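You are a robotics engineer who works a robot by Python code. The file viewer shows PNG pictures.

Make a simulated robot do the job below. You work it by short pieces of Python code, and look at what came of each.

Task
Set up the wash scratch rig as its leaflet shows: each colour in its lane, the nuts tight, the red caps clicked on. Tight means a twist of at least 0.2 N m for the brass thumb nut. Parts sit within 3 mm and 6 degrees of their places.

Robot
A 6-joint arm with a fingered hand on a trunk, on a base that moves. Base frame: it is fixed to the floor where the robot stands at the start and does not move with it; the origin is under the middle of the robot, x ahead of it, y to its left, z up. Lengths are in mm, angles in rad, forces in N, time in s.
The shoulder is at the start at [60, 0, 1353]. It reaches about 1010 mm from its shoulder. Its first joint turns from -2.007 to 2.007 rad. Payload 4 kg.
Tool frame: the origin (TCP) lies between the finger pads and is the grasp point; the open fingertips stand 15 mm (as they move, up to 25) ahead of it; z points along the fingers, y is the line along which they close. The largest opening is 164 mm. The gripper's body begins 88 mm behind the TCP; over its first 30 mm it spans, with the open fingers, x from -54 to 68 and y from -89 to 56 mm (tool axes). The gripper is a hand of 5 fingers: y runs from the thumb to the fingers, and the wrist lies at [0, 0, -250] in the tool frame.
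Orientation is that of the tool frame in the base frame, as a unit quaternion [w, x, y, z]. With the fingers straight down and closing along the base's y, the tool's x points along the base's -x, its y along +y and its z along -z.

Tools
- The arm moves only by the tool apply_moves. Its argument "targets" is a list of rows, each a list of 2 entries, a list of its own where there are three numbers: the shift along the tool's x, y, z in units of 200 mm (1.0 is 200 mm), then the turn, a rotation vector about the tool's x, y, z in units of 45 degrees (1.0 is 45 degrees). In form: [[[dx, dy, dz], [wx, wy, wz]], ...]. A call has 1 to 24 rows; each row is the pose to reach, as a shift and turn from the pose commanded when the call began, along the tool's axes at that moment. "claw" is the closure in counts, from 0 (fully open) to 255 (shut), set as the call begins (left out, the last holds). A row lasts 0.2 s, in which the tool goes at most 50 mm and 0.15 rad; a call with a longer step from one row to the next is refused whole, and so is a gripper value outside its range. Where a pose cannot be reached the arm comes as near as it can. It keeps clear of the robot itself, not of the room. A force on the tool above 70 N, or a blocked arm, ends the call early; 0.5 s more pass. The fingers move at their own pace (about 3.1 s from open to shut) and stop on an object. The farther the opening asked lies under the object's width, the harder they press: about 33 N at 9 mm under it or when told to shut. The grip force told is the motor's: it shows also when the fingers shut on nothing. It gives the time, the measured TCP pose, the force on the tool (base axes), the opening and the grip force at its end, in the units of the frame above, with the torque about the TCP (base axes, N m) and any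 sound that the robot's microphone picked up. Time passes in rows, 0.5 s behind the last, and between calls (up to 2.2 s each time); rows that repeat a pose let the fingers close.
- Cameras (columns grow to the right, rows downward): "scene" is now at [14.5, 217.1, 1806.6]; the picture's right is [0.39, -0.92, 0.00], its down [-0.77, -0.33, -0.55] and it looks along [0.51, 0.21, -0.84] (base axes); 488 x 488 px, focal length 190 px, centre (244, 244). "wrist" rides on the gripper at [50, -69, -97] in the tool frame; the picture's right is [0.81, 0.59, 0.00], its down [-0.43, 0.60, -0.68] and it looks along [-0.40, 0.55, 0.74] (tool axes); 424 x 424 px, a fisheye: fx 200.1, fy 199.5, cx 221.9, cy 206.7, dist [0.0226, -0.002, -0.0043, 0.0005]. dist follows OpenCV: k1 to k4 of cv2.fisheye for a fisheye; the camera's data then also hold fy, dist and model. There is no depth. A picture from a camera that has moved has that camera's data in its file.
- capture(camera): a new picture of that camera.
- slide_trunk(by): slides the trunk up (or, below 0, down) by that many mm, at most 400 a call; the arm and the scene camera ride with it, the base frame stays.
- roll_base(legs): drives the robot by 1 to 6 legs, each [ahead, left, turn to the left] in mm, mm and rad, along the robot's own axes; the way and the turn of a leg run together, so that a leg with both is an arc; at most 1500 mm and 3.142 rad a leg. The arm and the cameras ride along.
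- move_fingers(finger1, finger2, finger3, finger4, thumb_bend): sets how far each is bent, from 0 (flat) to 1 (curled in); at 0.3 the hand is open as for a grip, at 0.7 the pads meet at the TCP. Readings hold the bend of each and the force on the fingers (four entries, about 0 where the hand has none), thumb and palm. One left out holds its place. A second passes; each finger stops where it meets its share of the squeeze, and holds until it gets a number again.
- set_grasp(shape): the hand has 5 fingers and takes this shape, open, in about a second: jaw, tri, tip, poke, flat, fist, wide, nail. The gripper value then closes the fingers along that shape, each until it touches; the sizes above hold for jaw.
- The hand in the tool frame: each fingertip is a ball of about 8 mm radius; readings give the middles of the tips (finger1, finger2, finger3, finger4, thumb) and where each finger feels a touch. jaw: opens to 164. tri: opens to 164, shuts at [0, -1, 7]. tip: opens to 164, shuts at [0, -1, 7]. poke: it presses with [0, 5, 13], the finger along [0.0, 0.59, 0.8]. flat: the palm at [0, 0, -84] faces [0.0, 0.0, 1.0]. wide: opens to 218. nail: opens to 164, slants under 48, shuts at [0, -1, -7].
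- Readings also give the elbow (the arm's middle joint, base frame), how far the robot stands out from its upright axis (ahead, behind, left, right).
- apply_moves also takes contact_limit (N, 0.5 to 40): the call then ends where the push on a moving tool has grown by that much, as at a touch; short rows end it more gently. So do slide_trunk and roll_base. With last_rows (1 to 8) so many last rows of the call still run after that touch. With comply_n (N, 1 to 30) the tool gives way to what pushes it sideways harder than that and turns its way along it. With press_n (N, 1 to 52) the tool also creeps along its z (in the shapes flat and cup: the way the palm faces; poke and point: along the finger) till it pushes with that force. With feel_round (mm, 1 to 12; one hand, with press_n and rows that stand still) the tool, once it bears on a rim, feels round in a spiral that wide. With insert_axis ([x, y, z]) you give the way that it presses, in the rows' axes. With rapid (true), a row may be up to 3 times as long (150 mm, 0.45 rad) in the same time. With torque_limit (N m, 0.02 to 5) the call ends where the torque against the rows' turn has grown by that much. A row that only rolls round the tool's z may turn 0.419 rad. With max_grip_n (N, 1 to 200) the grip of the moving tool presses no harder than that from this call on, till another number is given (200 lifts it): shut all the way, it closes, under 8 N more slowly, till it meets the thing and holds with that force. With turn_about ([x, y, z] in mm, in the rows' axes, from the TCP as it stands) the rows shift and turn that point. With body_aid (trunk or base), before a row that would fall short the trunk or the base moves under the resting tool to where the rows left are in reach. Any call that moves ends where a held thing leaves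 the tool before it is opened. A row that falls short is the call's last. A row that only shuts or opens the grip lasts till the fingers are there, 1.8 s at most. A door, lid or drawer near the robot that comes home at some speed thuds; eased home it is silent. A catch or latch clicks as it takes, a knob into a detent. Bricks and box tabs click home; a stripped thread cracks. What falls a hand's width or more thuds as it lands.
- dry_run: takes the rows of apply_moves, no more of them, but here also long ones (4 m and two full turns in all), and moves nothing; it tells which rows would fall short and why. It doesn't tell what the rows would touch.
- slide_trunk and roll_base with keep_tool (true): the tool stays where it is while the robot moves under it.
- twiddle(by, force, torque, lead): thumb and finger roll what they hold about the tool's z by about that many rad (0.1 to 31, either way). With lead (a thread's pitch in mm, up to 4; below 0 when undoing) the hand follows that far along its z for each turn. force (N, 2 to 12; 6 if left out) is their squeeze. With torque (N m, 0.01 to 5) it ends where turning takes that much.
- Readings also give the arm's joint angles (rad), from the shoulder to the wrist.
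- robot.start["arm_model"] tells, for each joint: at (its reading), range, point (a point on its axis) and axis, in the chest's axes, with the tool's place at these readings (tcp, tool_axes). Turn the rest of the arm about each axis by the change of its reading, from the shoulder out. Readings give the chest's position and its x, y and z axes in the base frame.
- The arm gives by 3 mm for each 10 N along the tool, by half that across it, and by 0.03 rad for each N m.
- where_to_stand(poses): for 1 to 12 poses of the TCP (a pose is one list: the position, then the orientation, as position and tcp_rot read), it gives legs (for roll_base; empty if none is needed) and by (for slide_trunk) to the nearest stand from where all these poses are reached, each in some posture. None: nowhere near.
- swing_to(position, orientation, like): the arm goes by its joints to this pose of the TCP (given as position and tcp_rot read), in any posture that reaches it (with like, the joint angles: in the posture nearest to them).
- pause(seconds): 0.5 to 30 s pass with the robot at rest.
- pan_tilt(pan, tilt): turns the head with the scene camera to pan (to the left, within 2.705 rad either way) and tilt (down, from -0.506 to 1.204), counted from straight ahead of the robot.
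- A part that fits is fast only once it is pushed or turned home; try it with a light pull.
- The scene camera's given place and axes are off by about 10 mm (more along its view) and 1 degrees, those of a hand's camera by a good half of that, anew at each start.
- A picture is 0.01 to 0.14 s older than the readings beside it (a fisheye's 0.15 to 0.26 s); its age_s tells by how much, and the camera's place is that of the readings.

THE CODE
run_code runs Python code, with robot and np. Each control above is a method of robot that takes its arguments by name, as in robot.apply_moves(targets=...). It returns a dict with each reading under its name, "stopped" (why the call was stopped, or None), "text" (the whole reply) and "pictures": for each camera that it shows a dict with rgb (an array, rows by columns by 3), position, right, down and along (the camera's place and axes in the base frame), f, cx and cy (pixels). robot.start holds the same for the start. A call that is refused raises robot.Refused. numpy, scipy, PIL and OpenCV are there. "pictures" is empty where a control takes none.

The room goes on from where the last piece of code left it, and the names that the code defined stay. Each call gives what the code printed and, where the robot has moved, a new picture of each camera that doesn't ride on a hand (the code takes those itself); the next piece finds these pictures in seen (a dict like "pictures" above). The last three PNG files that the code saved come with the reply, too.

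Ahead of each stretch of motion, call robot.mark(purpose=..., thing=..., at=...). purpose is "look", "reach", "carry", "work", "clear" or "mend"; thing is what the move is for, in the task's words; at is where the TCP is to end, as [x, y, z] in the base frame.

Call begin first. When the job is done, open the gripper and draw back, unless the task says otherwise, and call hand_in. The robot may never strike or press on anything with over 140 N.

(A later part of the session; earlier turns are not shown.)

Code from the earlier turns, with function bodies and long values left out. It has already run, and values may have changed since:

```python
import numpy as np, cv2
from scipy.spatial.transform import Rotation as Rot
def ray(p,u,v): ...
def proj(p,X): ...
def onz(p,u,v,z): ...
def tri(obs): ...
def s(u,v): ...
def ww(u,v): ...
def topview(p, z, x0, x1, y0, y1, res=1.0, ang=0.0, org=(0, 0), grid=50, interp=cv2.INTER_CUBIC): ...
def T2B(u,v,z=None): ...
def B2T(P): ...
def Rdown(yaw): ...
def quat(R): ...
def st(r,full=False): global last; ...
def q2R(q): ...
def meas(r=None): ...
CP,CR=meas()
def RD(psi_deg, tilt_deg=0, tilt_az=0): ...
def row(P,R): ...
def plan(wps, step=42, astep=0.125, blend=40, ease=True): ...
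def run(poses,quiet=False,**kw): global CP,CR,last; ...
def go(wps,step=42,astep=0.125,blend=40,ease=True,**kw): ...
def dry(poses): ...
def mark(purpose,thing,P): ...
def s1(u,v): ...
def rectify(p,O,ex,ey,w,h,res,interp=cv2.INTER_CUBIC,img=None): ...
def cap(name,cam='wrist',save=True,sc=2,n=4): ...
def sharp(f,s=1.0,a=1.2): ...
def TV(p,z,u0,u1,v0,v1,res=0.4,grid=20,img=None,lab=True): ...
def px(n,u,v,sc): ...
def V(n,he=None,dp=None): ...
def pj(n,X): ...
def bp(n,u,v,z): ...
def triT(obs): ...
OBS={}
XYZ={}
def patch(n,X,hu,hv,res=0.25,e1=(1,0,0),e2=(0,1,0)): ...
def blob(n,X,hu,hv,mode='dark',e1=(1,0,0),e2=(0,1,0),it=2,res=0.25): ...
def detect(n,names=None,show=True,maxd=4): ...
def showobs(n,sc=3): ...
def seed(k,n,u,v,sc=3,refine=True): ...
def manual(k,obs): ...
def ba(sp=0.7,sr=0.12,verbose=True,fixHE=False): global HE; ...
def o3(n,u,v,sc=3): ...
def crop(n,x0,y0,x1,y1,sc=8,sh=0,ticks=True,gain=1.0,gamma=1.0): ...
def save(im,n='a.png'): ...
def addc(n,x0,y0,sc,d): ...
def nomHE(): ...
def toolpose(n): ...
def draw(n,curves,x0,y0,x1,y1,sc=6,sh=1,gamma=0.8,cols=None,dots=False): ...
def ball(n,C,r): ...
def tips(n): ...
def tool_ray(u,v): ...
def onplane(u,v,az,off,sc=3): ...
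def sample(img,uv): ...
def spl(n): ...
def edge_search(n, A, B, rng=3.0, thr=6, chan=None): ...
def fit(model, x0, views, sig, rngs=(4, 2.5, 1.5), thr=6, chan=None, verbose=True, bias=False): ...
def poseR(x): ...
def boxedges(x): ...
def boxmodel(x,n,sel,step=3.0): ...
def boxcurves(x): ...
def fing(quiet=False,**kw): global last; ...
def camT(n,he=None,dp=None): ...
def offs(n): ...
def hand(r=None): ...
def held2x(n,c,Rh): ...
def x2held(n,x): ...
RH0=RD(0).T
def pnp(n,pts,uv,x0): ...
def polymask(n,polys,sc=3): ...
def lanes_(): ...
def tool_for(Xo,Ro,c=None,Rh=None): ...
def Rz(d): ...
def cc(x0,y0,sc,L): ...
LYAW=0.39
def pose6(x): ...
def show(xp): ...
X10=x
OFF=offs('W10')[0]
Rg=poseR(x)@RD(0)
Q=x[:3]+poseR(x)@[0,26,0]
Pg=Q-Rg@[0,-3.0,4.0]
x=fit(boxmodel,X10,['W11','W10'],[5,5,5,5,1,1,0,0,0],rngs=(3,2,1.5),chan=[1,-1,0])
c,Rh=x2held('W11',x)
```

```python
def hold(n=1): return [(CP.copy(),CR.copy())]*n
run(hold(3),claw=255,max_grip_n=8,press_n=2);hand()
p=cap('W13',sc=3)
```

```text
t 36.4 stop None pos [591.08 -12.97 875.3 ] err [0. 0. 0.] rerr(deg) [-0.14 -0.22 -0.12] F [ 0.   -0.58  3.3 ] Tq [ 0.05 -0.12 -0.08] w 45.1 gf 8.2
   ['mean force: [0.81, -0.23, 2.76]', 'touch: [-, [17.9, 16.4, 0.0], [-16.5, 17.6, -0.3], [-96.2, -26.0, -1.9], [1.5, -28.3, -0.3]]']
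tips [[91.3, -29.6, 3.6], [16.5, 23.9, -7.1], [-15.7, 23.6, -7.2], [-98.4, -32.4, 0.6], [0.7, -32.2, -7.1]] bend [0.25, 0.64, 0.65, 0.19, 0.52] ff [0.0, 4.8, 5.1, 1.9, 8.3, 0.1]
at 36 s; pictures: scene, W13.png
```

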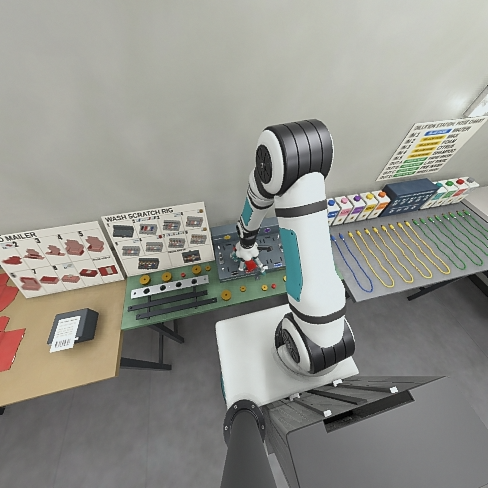

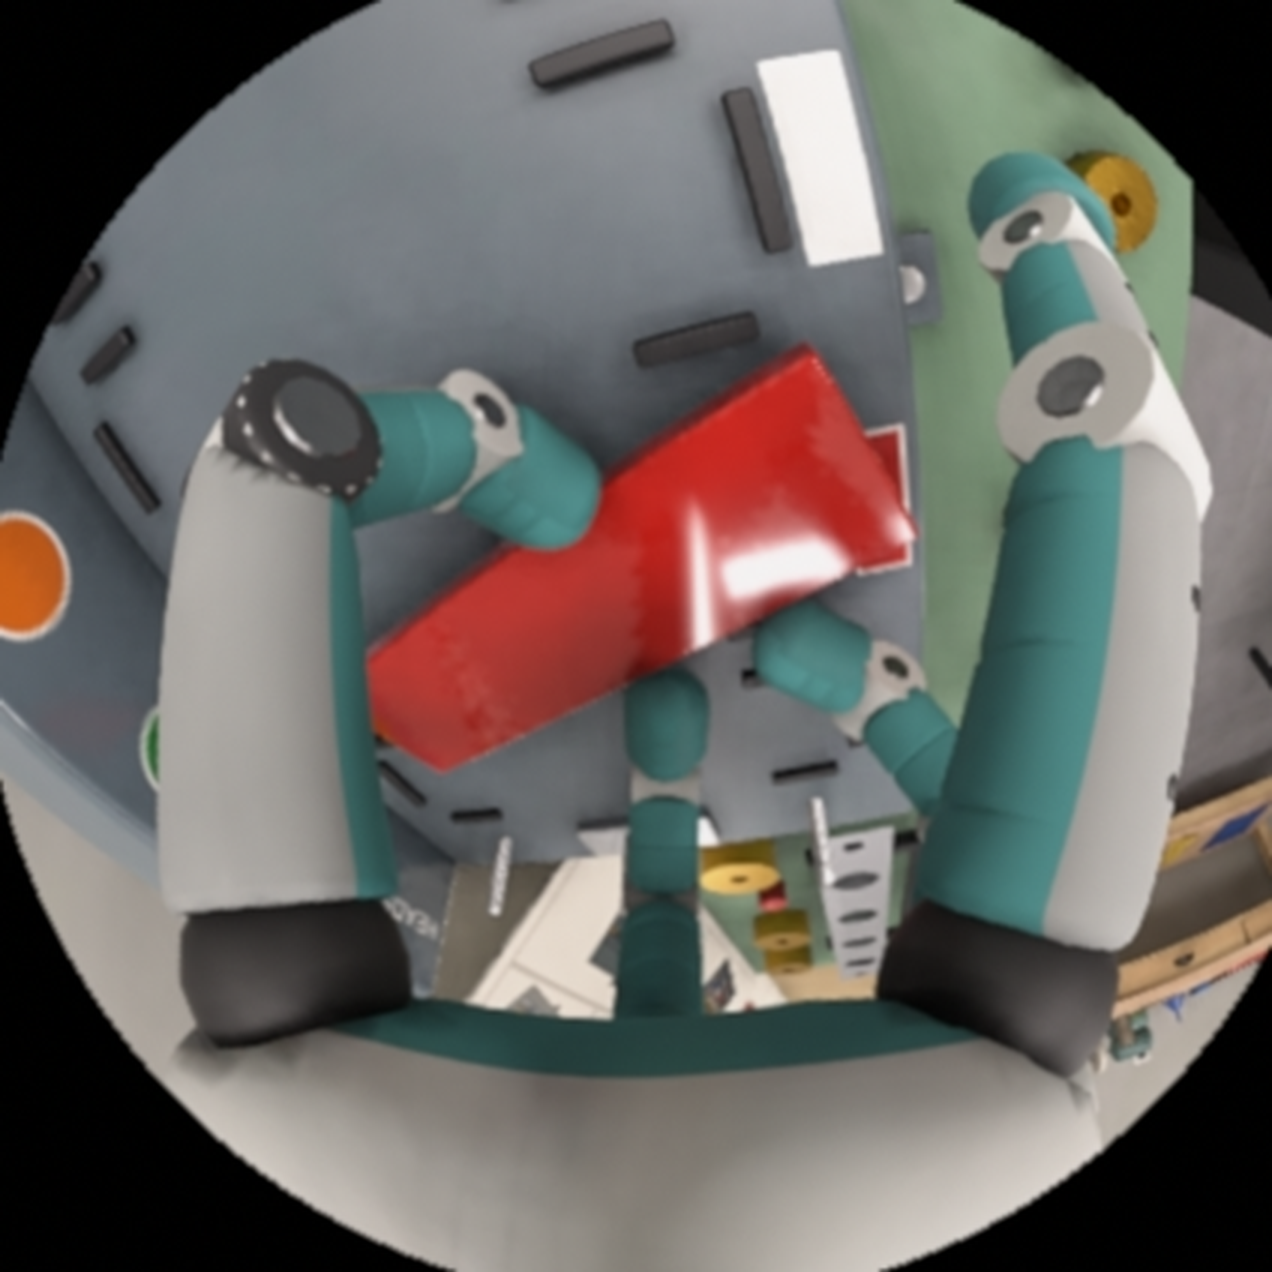

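```python
run(hold(2)+[(CP+CR@[0,0,z],CR) for z in (1.5,3,4.5,5.5)],claw=178);hand()
p=cap('W14',sc=3)
```

```text
t 38.5 stop None pos [590.37 -14.17 871.  ] err [-0.71 -1.2   1.2 ] rerr(deg) [-0.16 -0.45  0.03] F [-1.73  0.21  3.6 ] Tq [ 0.01 -0.31 -0.01] w 47.5 gf 0.1
   ['touch: [-, [18.0, 18.5, -6.6], [-17.6, 19.1, -6.1], [-98.9, -32.7, 6.1], [-0.7, -27.2, -5.1]]']
tips [[89.8, -29.1, 3.6], [18.0, 24.6, -6.6], [-17.2, 25.8, -7.1], [-98.1, -33.1, 0.1], [-0.3, -33.8, -4.7]] bend [0.26, 0.63, 0.63, 0.18, 0.51] ff [0.0, 0.4, 0.5, 3.3, 0.6, 0.0]
at 39 s; pictures: scene, W14.png
```

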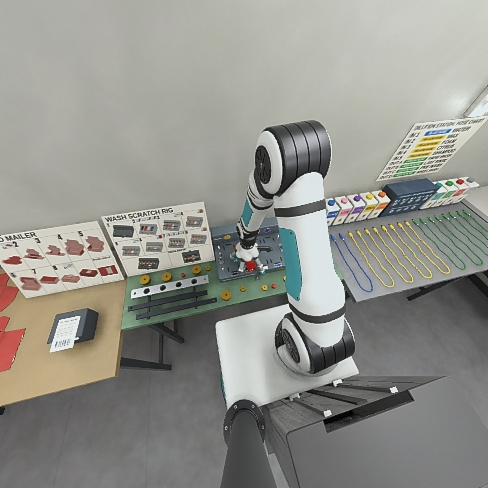

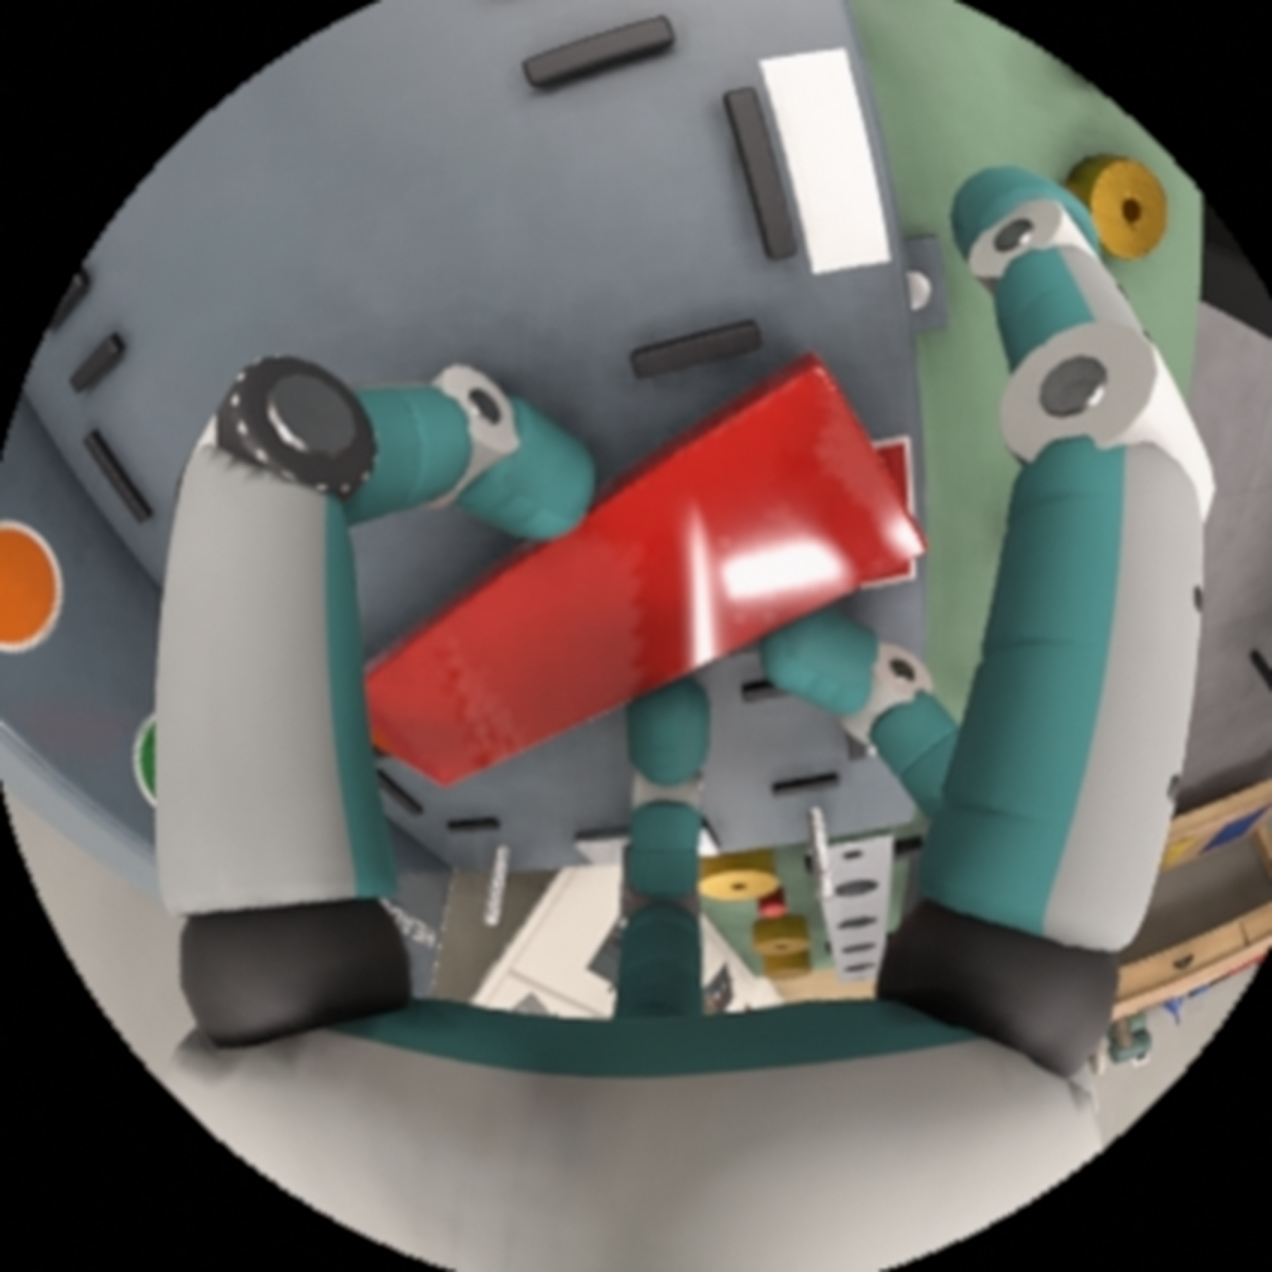

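```python
run(hold(2)+[(CP+CR@[0,0,-z],CR) for z in (1,2.5,4,4)],claw=255);hand()
p=cap('W15',sc=3)
```

```text
t 40.3 stop None pos [589.78 -13.59 872.9 ] err [-1.3  -0.62 -0.9 ] rerr(deg) [-0.25 -0.21  0.03] F [ 1.74 -0.8   0.8 ] Tq [ 0.04 -0.22  0.  ] w 46.0 gf 7.9
   ['touch: [-, [17.8, 17.4, -4.1], [-15.2, 18.2, -3.0], [-95.0, -30.1, 5.3], [-0.2, -27.5, -5.3]]']
tips [[92.7, -30.2, 4.1], [16.9, 23.9, -8.1], [-14.7, 24.7, -7.8], [-95.4, -33.1, 2.1], [-0.4, -33.7, -6.1]] bend [0.24, 0.65, 0.64, 0.22, 0.52] ff [0.0, 3.9, 4.2, 2.8, 7.5, 0.1]
at 40 s; pictures: scene, W15.png
```

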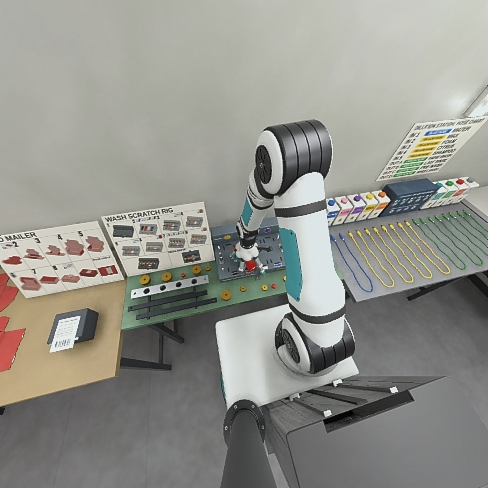

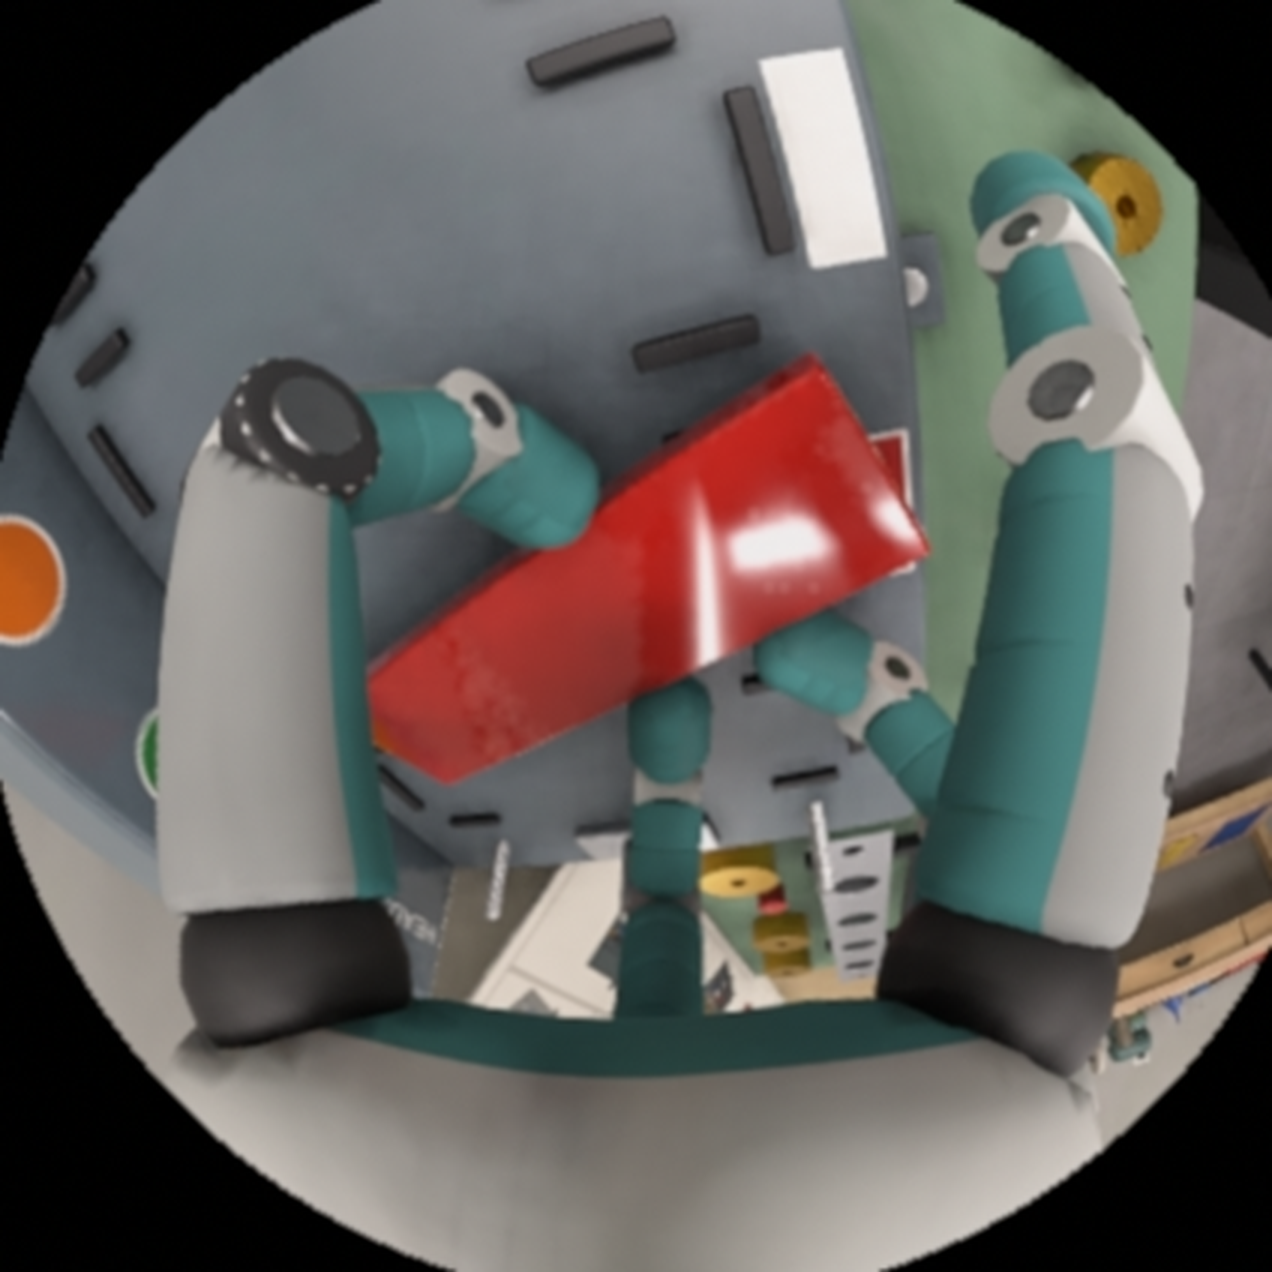

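```python
fing(finger1=0.0,finger4=0.05)
p=cap('W16',sc=3,save=False)
HM=[[(330,360),(520,370),(605,480),(590,545),(520,555),(355,530),(395,720),(400,890),(150,890),(160,420)],[(622,672),(715,672),(715,790),(622,790)],[(750,630),(830,600),(900,650),(830,720),(750,680)]]
polymask('W16',HM)
print(detect('W16',['g000','g201','g200','g211','e01','g010','e21'],maxd=4));ba(sp=0.7,sr=0.1,verbose=False)
x=fit(boxmodel,np.r_[held2x('W16',[-24.5,-5,-7],RH0),45,150,6],['W16'],[5,5,3,5,3,3,0,0,0],rngs=(4,3,2,1.5),chan=[1,-1,0])
c,Rh=x2held('W16',x);print(c,np.degrees(Rot.from_matrix(Rh@RH0.T).as_rotvec()));print(boxedges(x)[0],offs('W16'))
save(draw('W16',boxcurves(x),105,95,325,275,6))
```

```text
t 41.3 None tips [[98.4, -32.0, 0.0], [16.6, 23.5, -7.5], [-15.5, 25.5, -8.3], [-105.2, -34.9, -5.3], [-0.4, -33.7, -6.1]] bend [0.19, 0.65, 0.64, 0.13, 0.52] ff [0.0, 3.6, 4.0, 0.0, 7.6, 0.0] F [ 0.05  0.09 -0.3 ] w 83.3 gf 7.9 ['mean force: [0.09, 0.22, 0.34]', 'touch: [-, [16.5, 17.2, -4.3], [-15.5, 17.4, -2.7], -, [0.3, -27.2, -6.7]]']
['g000', 'g010', 'e01', 'g211', 'e21']
HE [2.15 2.64 3.24] [-0.66 -0.2  -0.16] sd [0.41 1.65 1.45] [0.06 0.07 0.07] cost 135.00428011676885 guide z 867.1024960615907
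x [614.56  -9.68 879.53 111.45   0.2    2.28  45.   150.     6.  ] sd [0.22 0.29 0.72 0.25 1.06 0.32 0.   0.   0.  ] [('W16', 69, 0.09)]
[-24.98  -3.38  -6.85] [ 0.09  2.08 -1.51]
[[536.58 -16.14 882.43]
 [553.04 -58.02 882.59]
 [692.54  -3.22 876.63]
 [676.08  38.66 876.48]
 [536.36 -16.24 876.44]
 [552.82 -58.13 876.59]
 [692.33  -3.33 870.63]
 [675.87  38.55 870.48]] (array([-1.17, -2.07, -1.05]), array([-0.2 ,  0.13,  0.05]))
at 41 s; pictures: scene, a.png
```

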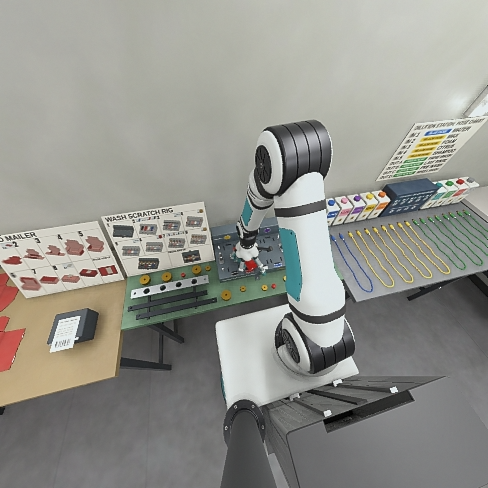

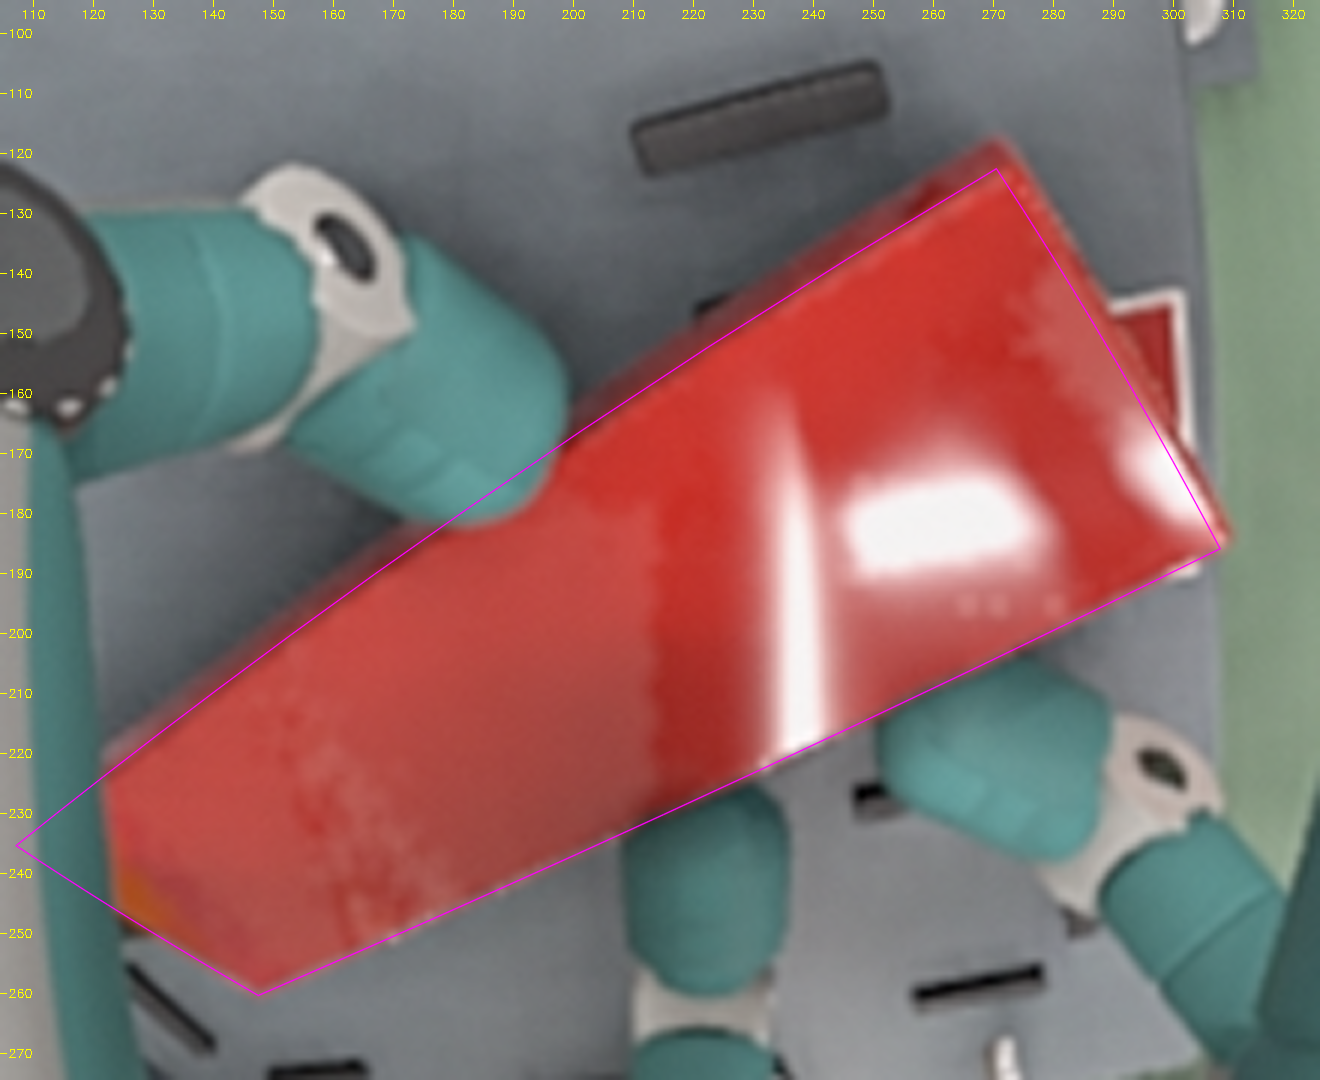

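```python
HC,HR=c,Rh;OFF=offs('W16')[0]
L=lanes_();print(L)
LANE=[np.array([L[0][0][0]+0.48*i,L[1][0][1]+70*(1-i)]) for i in range(4)];ZD=865.2
P,R=tool_for(*pose6(np.array([*LANE[1],ZD+6+9,90+LYAW,0,1.0])))
mark('mend','red panel',P)
go([(CP+[0,0,4],CR),(P-OFF+[0,0,2],R),(P-OFF,R)],step=7,astep=0.08,blend=3);hand()
def heldfit(n,c0,Rh0,dims=(45,150,6),chan=[1,-1,0],mask=None,feats=None,box=(105,95,325,275),sig=[3,3,2,3,2,2,0,0,0],maxd=4):
    if mask is not None: polymask(n,mask)
    if feats: print(detect(n,feats,maxd=maxd));ba(sp=0.7,sr=0.1,verbose=False)
    x=fit(boxmodel,np.r_[held2x(n,c0,Rh0),dims],[n],sig,rngs=(3,2,1.5),chan=chan)
    c,Rh=x2held(n,x);print('held',c,np.degrees(Rot.from_matrix(Rh@RH0.T).as_rotvec()),'offs',*offs(n))
    save(draw(n,boxcurves(x),*box,6));return x,c,Rh
p=cap('W17',sc=3)
x,c,Rh=heldfit('W17',HC,HR,mask=HM,feats=['g000','g001','g201','g200','g211','g210','g310','e01','g010','e21','e31','st2','st3','st0']);print(LANE[1])
```

```text
[(array([630.62,  53.25, 867.09]), np.float64(0.42407710265685317)), (array([631.34, -16.8 , 867.11]), np.float64(0.4568460276497389)), (array([631.76, -86.78, 867.1 ]), np.float64(0.3293624428177603)), None]
t 43.3 stop None pos [606.72 -11.89 873.9 ] err [-0.79 -1.04 -0.03] rerr(deg) [-0.18  0.28  0.37] F [ 0.79 -0.24  0.1 ] Tq [-0.01 -0.01  0.01] w 84.9 gf 7.7
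   ['touch: [-, [17.1, 16.2, -4.1], [-16.1, 18.2, -2.5], -, [0.1, -26.9, -5.4]]']
tips [[100.1, -32.4, 0.5], [16.6, 23.5, -7.5], [-15.5, 25.5, -8.3], [-106.1, -36.1, -5.8], [-0.4, -33.7, -6.1]] bend [0.18, 0.65, 0.64, 0.12, 0.52] ff [0.0, 3.6, 3.8, 0.1, 7.4, 0.0]
['g000', 'g001', 'e01', 'st0', 'g200', 'g211', 'st2', 'g310']
HE [2.14 2.66 3.25] [-0.65 -0.19 -0.14] sd [0.4  1.6  1.43] [0.06 0.07 0.07] cost 185.04667588430607 guide z 866.9864474798545
x [631.07 -16.1  881.33  90.53   0.24   1.46  45.   150.     6.  ] sd [0.23 0.31 0.7  0.22 1.03 0.3  0.   0.   0.  ] [('W17', 68, 0.02)]
held [-24.85  -3.59  -7.07] [ 0.14  2.16 -1.36] offs [-1.14 -1.31  0.02] [-0.18  0.38  0.29]
[631.1 -16.8]
at 43 s; pictures: scene, W17.png, a.png
```

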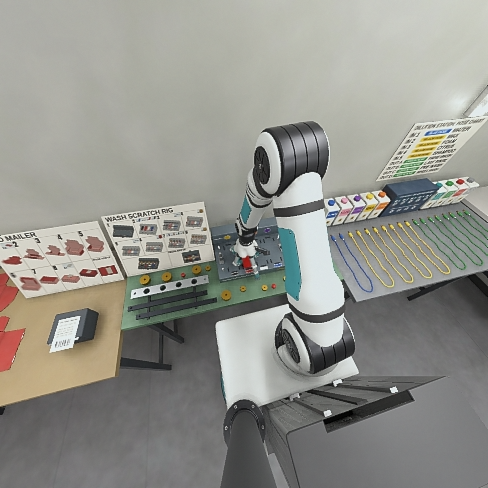

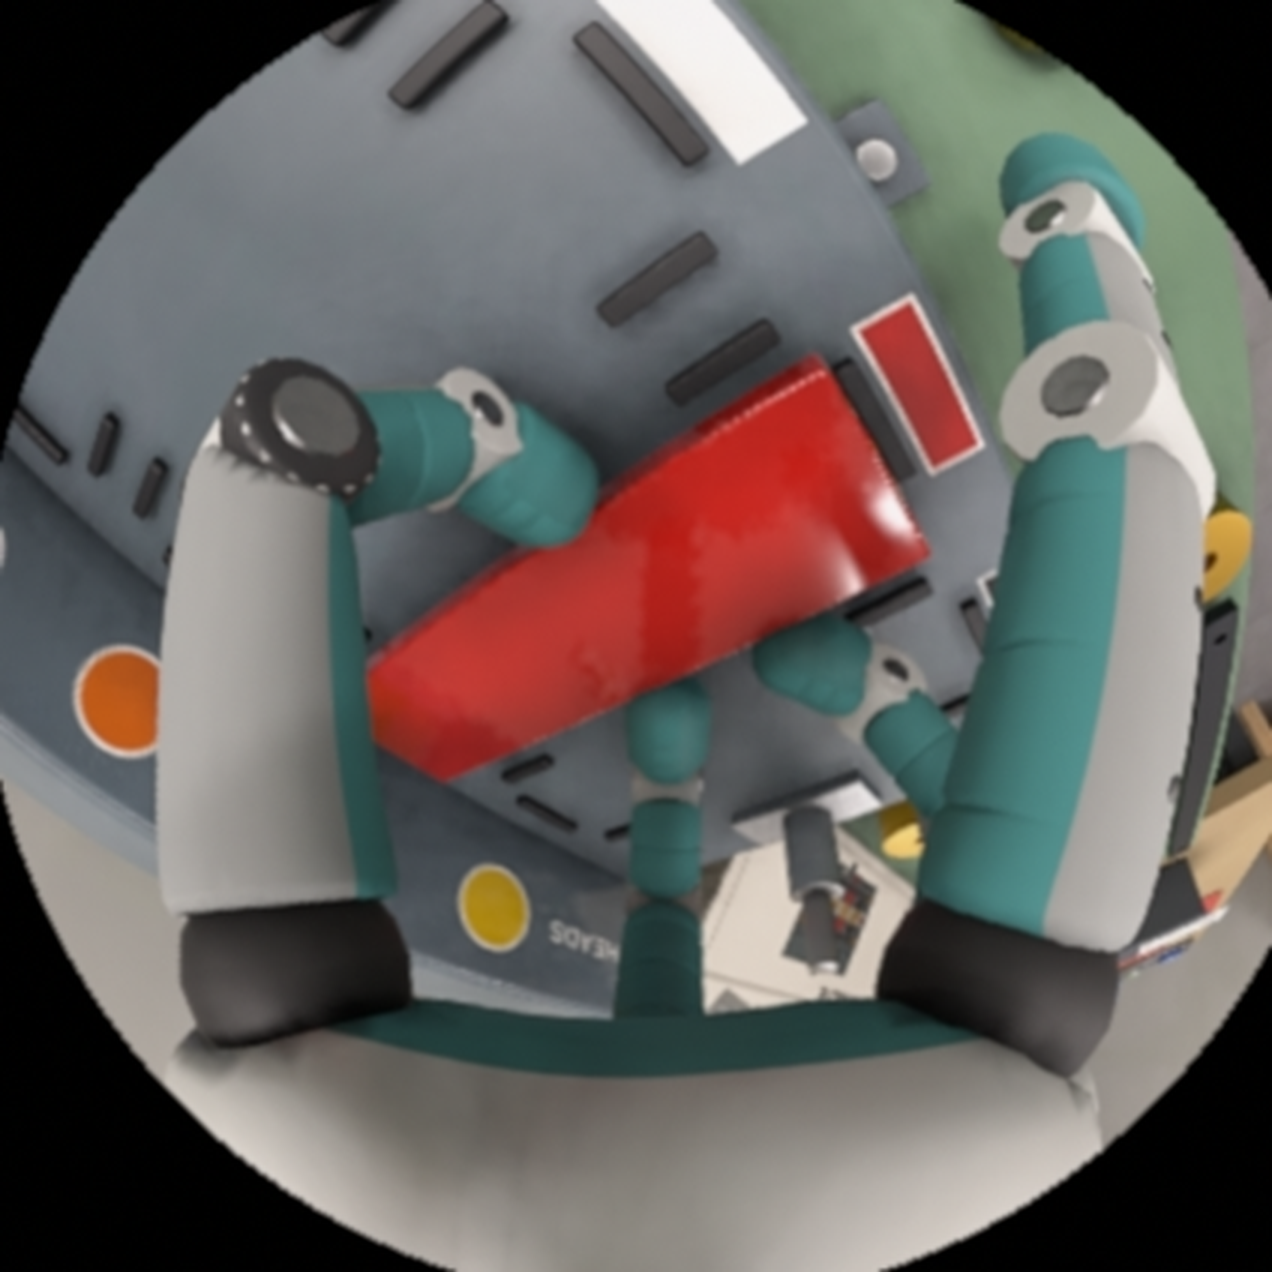

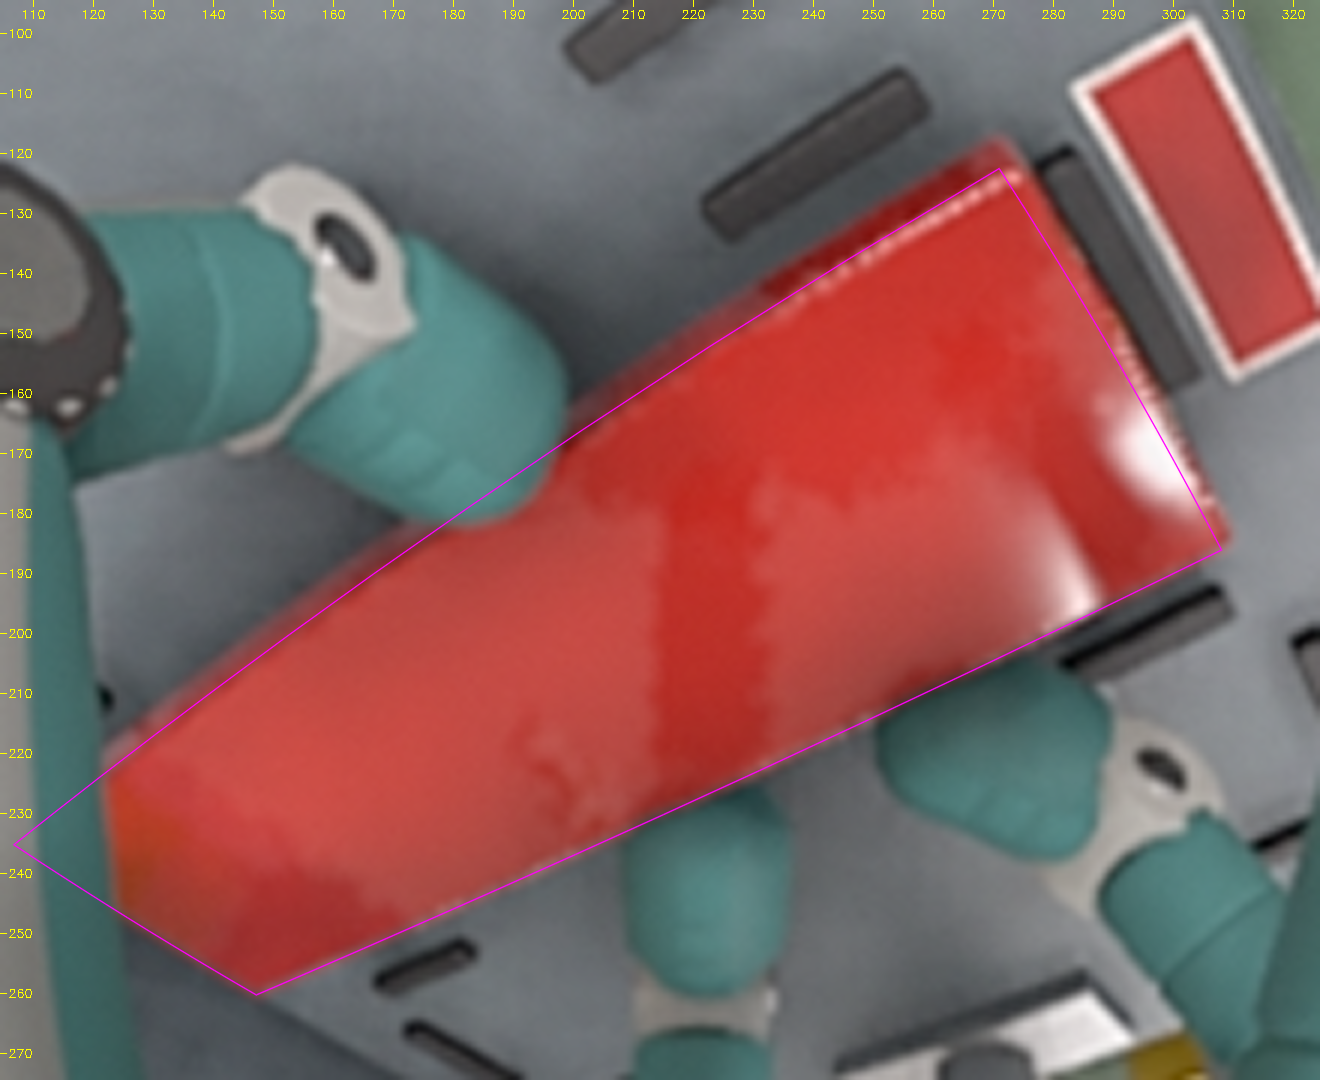

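```python
def prune(th=0.9):
    bad=[]
    for k,o in OBS.items():
        if k in XYZ and len(o)>2:
            for n in list(o):
                e=np.linalg.norm(pj(n,XYZ[k])-o[n])
                if e>th: bad.append((k,n,round(e,1)));o.pop(n)
    if bad: print('pruned',bad)
    return bad
prune();ba(sp=0.7,sr=0.1,verbose=False)
x,c,Rh=heldfit('W17',HC,HR)
d=np.r_[LANE[1]-x[:2],0];print(d)
go([(CP+d+[0,0,-4],CR),(CP+d+[0,0,-12],CR)],step=2,blend=1,contact_limit=2.5,ease=False);hand()
p=cap('W18',sc=3)
x,c,Rh=heldfit('W18',HC,HR,mask=HM)
```

```text
pruned [('g000', 'W17', np.float64(2.6)), ('g001', 'W17', np.float64(2.1)), ('st2', 'W17', np.float64(1.2))]
HE [2.19 2.42 3.36] [-0.67 -0.2  -0.16] sd [0.4  1.6  1.43] [0.06 0.07 0.07] cost 136.15746816860397 guide z 866.8775242284363
x [631.02 -16.34 880.86  90.57   0.3    1.3   45.   150.     6.  ] sd [0.23 0.31 0.7  0.22 1.02 0.29 0.   0.   0.  ] [('W17', 68, 0.03)]
held [-24.81  -3.65  -6.87] [ 0.17  2.13 -1.37] offs [-1.14 -1.52 -0.31] [-0.22  0.25  0.32]
[ 0.08 -0.46  0.  ]
t 44.8 stop stopped in row 5: the force on the tool changed by as much as was asked; the commanded pose now lies on the row's line, as far along as the tool got pos [607.64 -12.09 868.3 ] err [0. 0. 0.] rerr(deg) [-0.18  0.28  0.37] F [-0.48  0.17 -0.7 ] Tq [ 0.    0.02 -0.02] w 84.9 gf 8.6
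   ['touch: [-, [16.2, 16.4, -6.7], [-15.6, 18.1, -3.1], -, [0.0, -27.0, -6.2]]', "stopped in row 5: the force on the tool changed by as much as was asked; the commanded pose now lies on the row's line, as far along as the tool got"]
tips [[100.1, -32.4, 0.5], [16.6, 23.5, -7.5], [-15.5, 25.5, -8.3], [-106.1, -36.1, -5.8], [-0.4, -33.7, -6.1]] bend [0.18, 0.65, 0.65, 0.12, 0.52] ff [0.0, 4.0, 4.5, 0.0, 7.8, 0.0]
x [631.86 -16.4  875.99  90.47  -0.13   2.13  45.   150.     6.  ] sd [0.24 0.29 0.67 0.25 1.01 0.31 0.   0.   0.  ] [('W18', 68, 0.12)]
held [-24.82  -3.63  -6.84] [-0.25  2.88 -1.24] offs [-0.46 -0.37  0.52] [-0.21  0.32  0.35]
at 45 s; pictures: scene, W18.png, a.png
```

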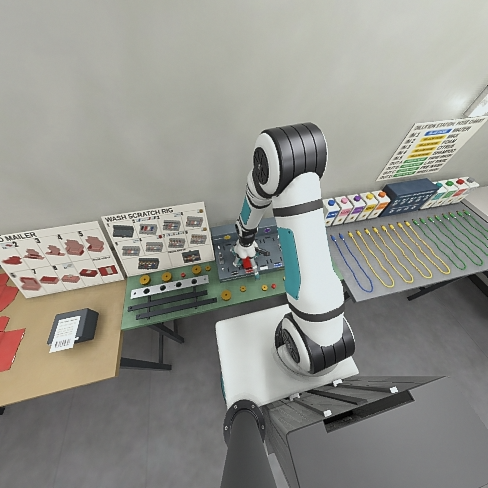

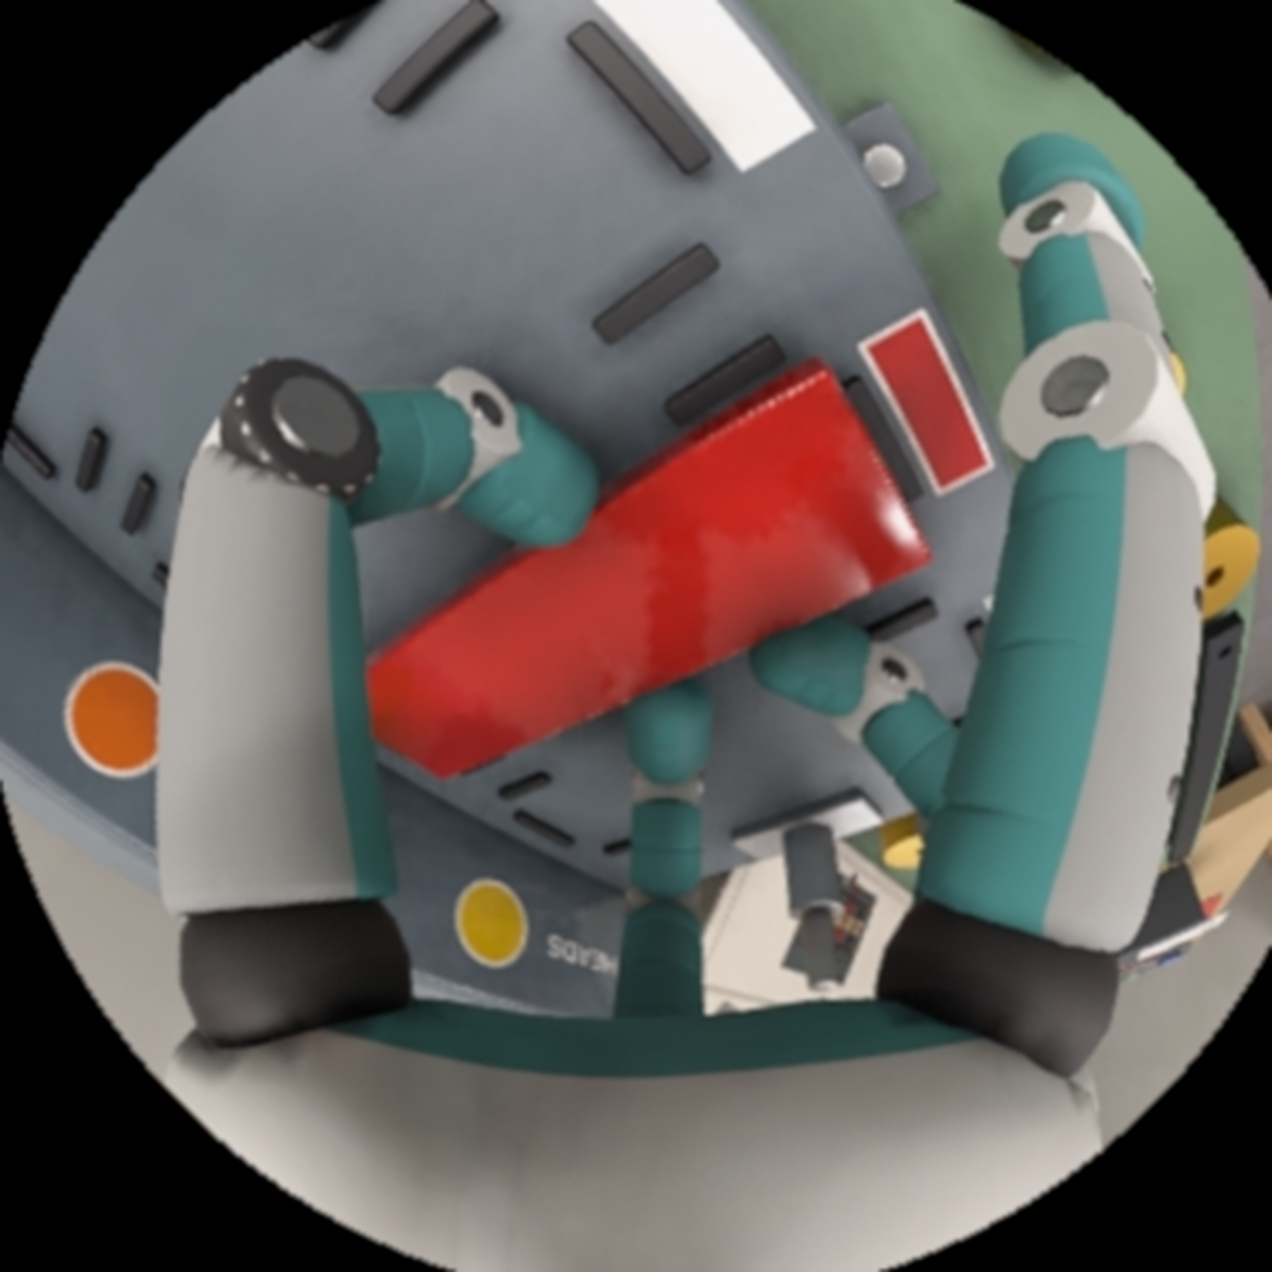

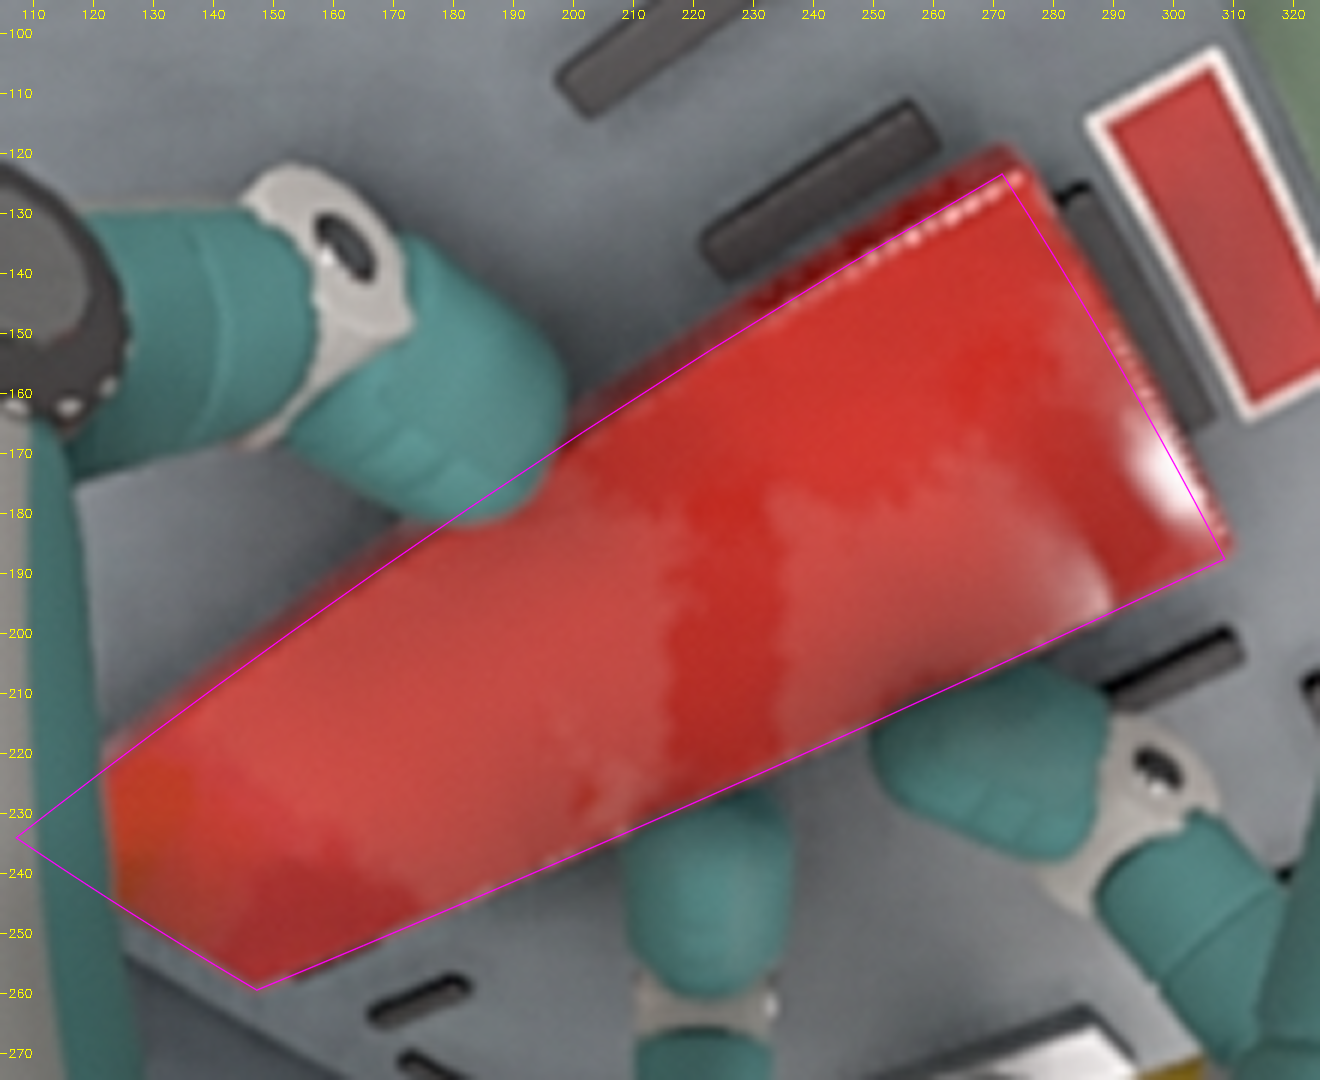

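```python
go([(CP+[-0.3,-0.3,-7],CR)],step=1.5,contact_limit=4,ease=False);hand()
p=cap('W19',sc=3,save=False)
x,c,Rh=heldfit('W19',c,Rh,mask=HM)
```

```text
t 45.9 stop stopped in row 3: the force on the tool changed by as much as was asked; the commanded pose now lies on the row's line, as far along as the tool got pos [607.01 -13.35 865.8 ] err [0. 0. 0.] rerr(deg) [-0.18  0.28  0.37] F [-0.27 -0.07 -0.7 ] Tq [-0.   -0.02  0.02] w 84.9 gf 7.2
   ['touch: [-, [16.2, 17.9, -7.0], [-16.0, 18.1, -1.7], -, [-0.1, -27.1, -6.9]]', "stopped in row 3: the force on the tool changed by as much as was asked; the commanded pose now lies on the row's line, as far along as the tool got"]
tips [[100.1, -32.4, 0.5], [16.6, 23.5, -7.5], [-14.9, 24.9, -7.9], [-106.1, -36.1, -5.8], [-0.4, -33.7, -6.1]] bend [0.18, 0.65, 0.65, 0.12, 0.52] ff [0.0, 3.9, 4.2, 0.1, 7.4, 0.0]
x [631.63 -17.01 874.06  90.29  -0.09   1.73  45.   150.     6.  ] sd [0.24 0.32 0.74 0.27 1.14 0.32 0.   0.   0.  ] [('W19', 67, 0.12)]
held [-24.81  -3.8   -7.37] [-0.2   2.54 -1.06] offs [-0.04  0.45  0.53] [-0.2   0.27  0.36]
at 46 s; pictures: scene, a.png
```

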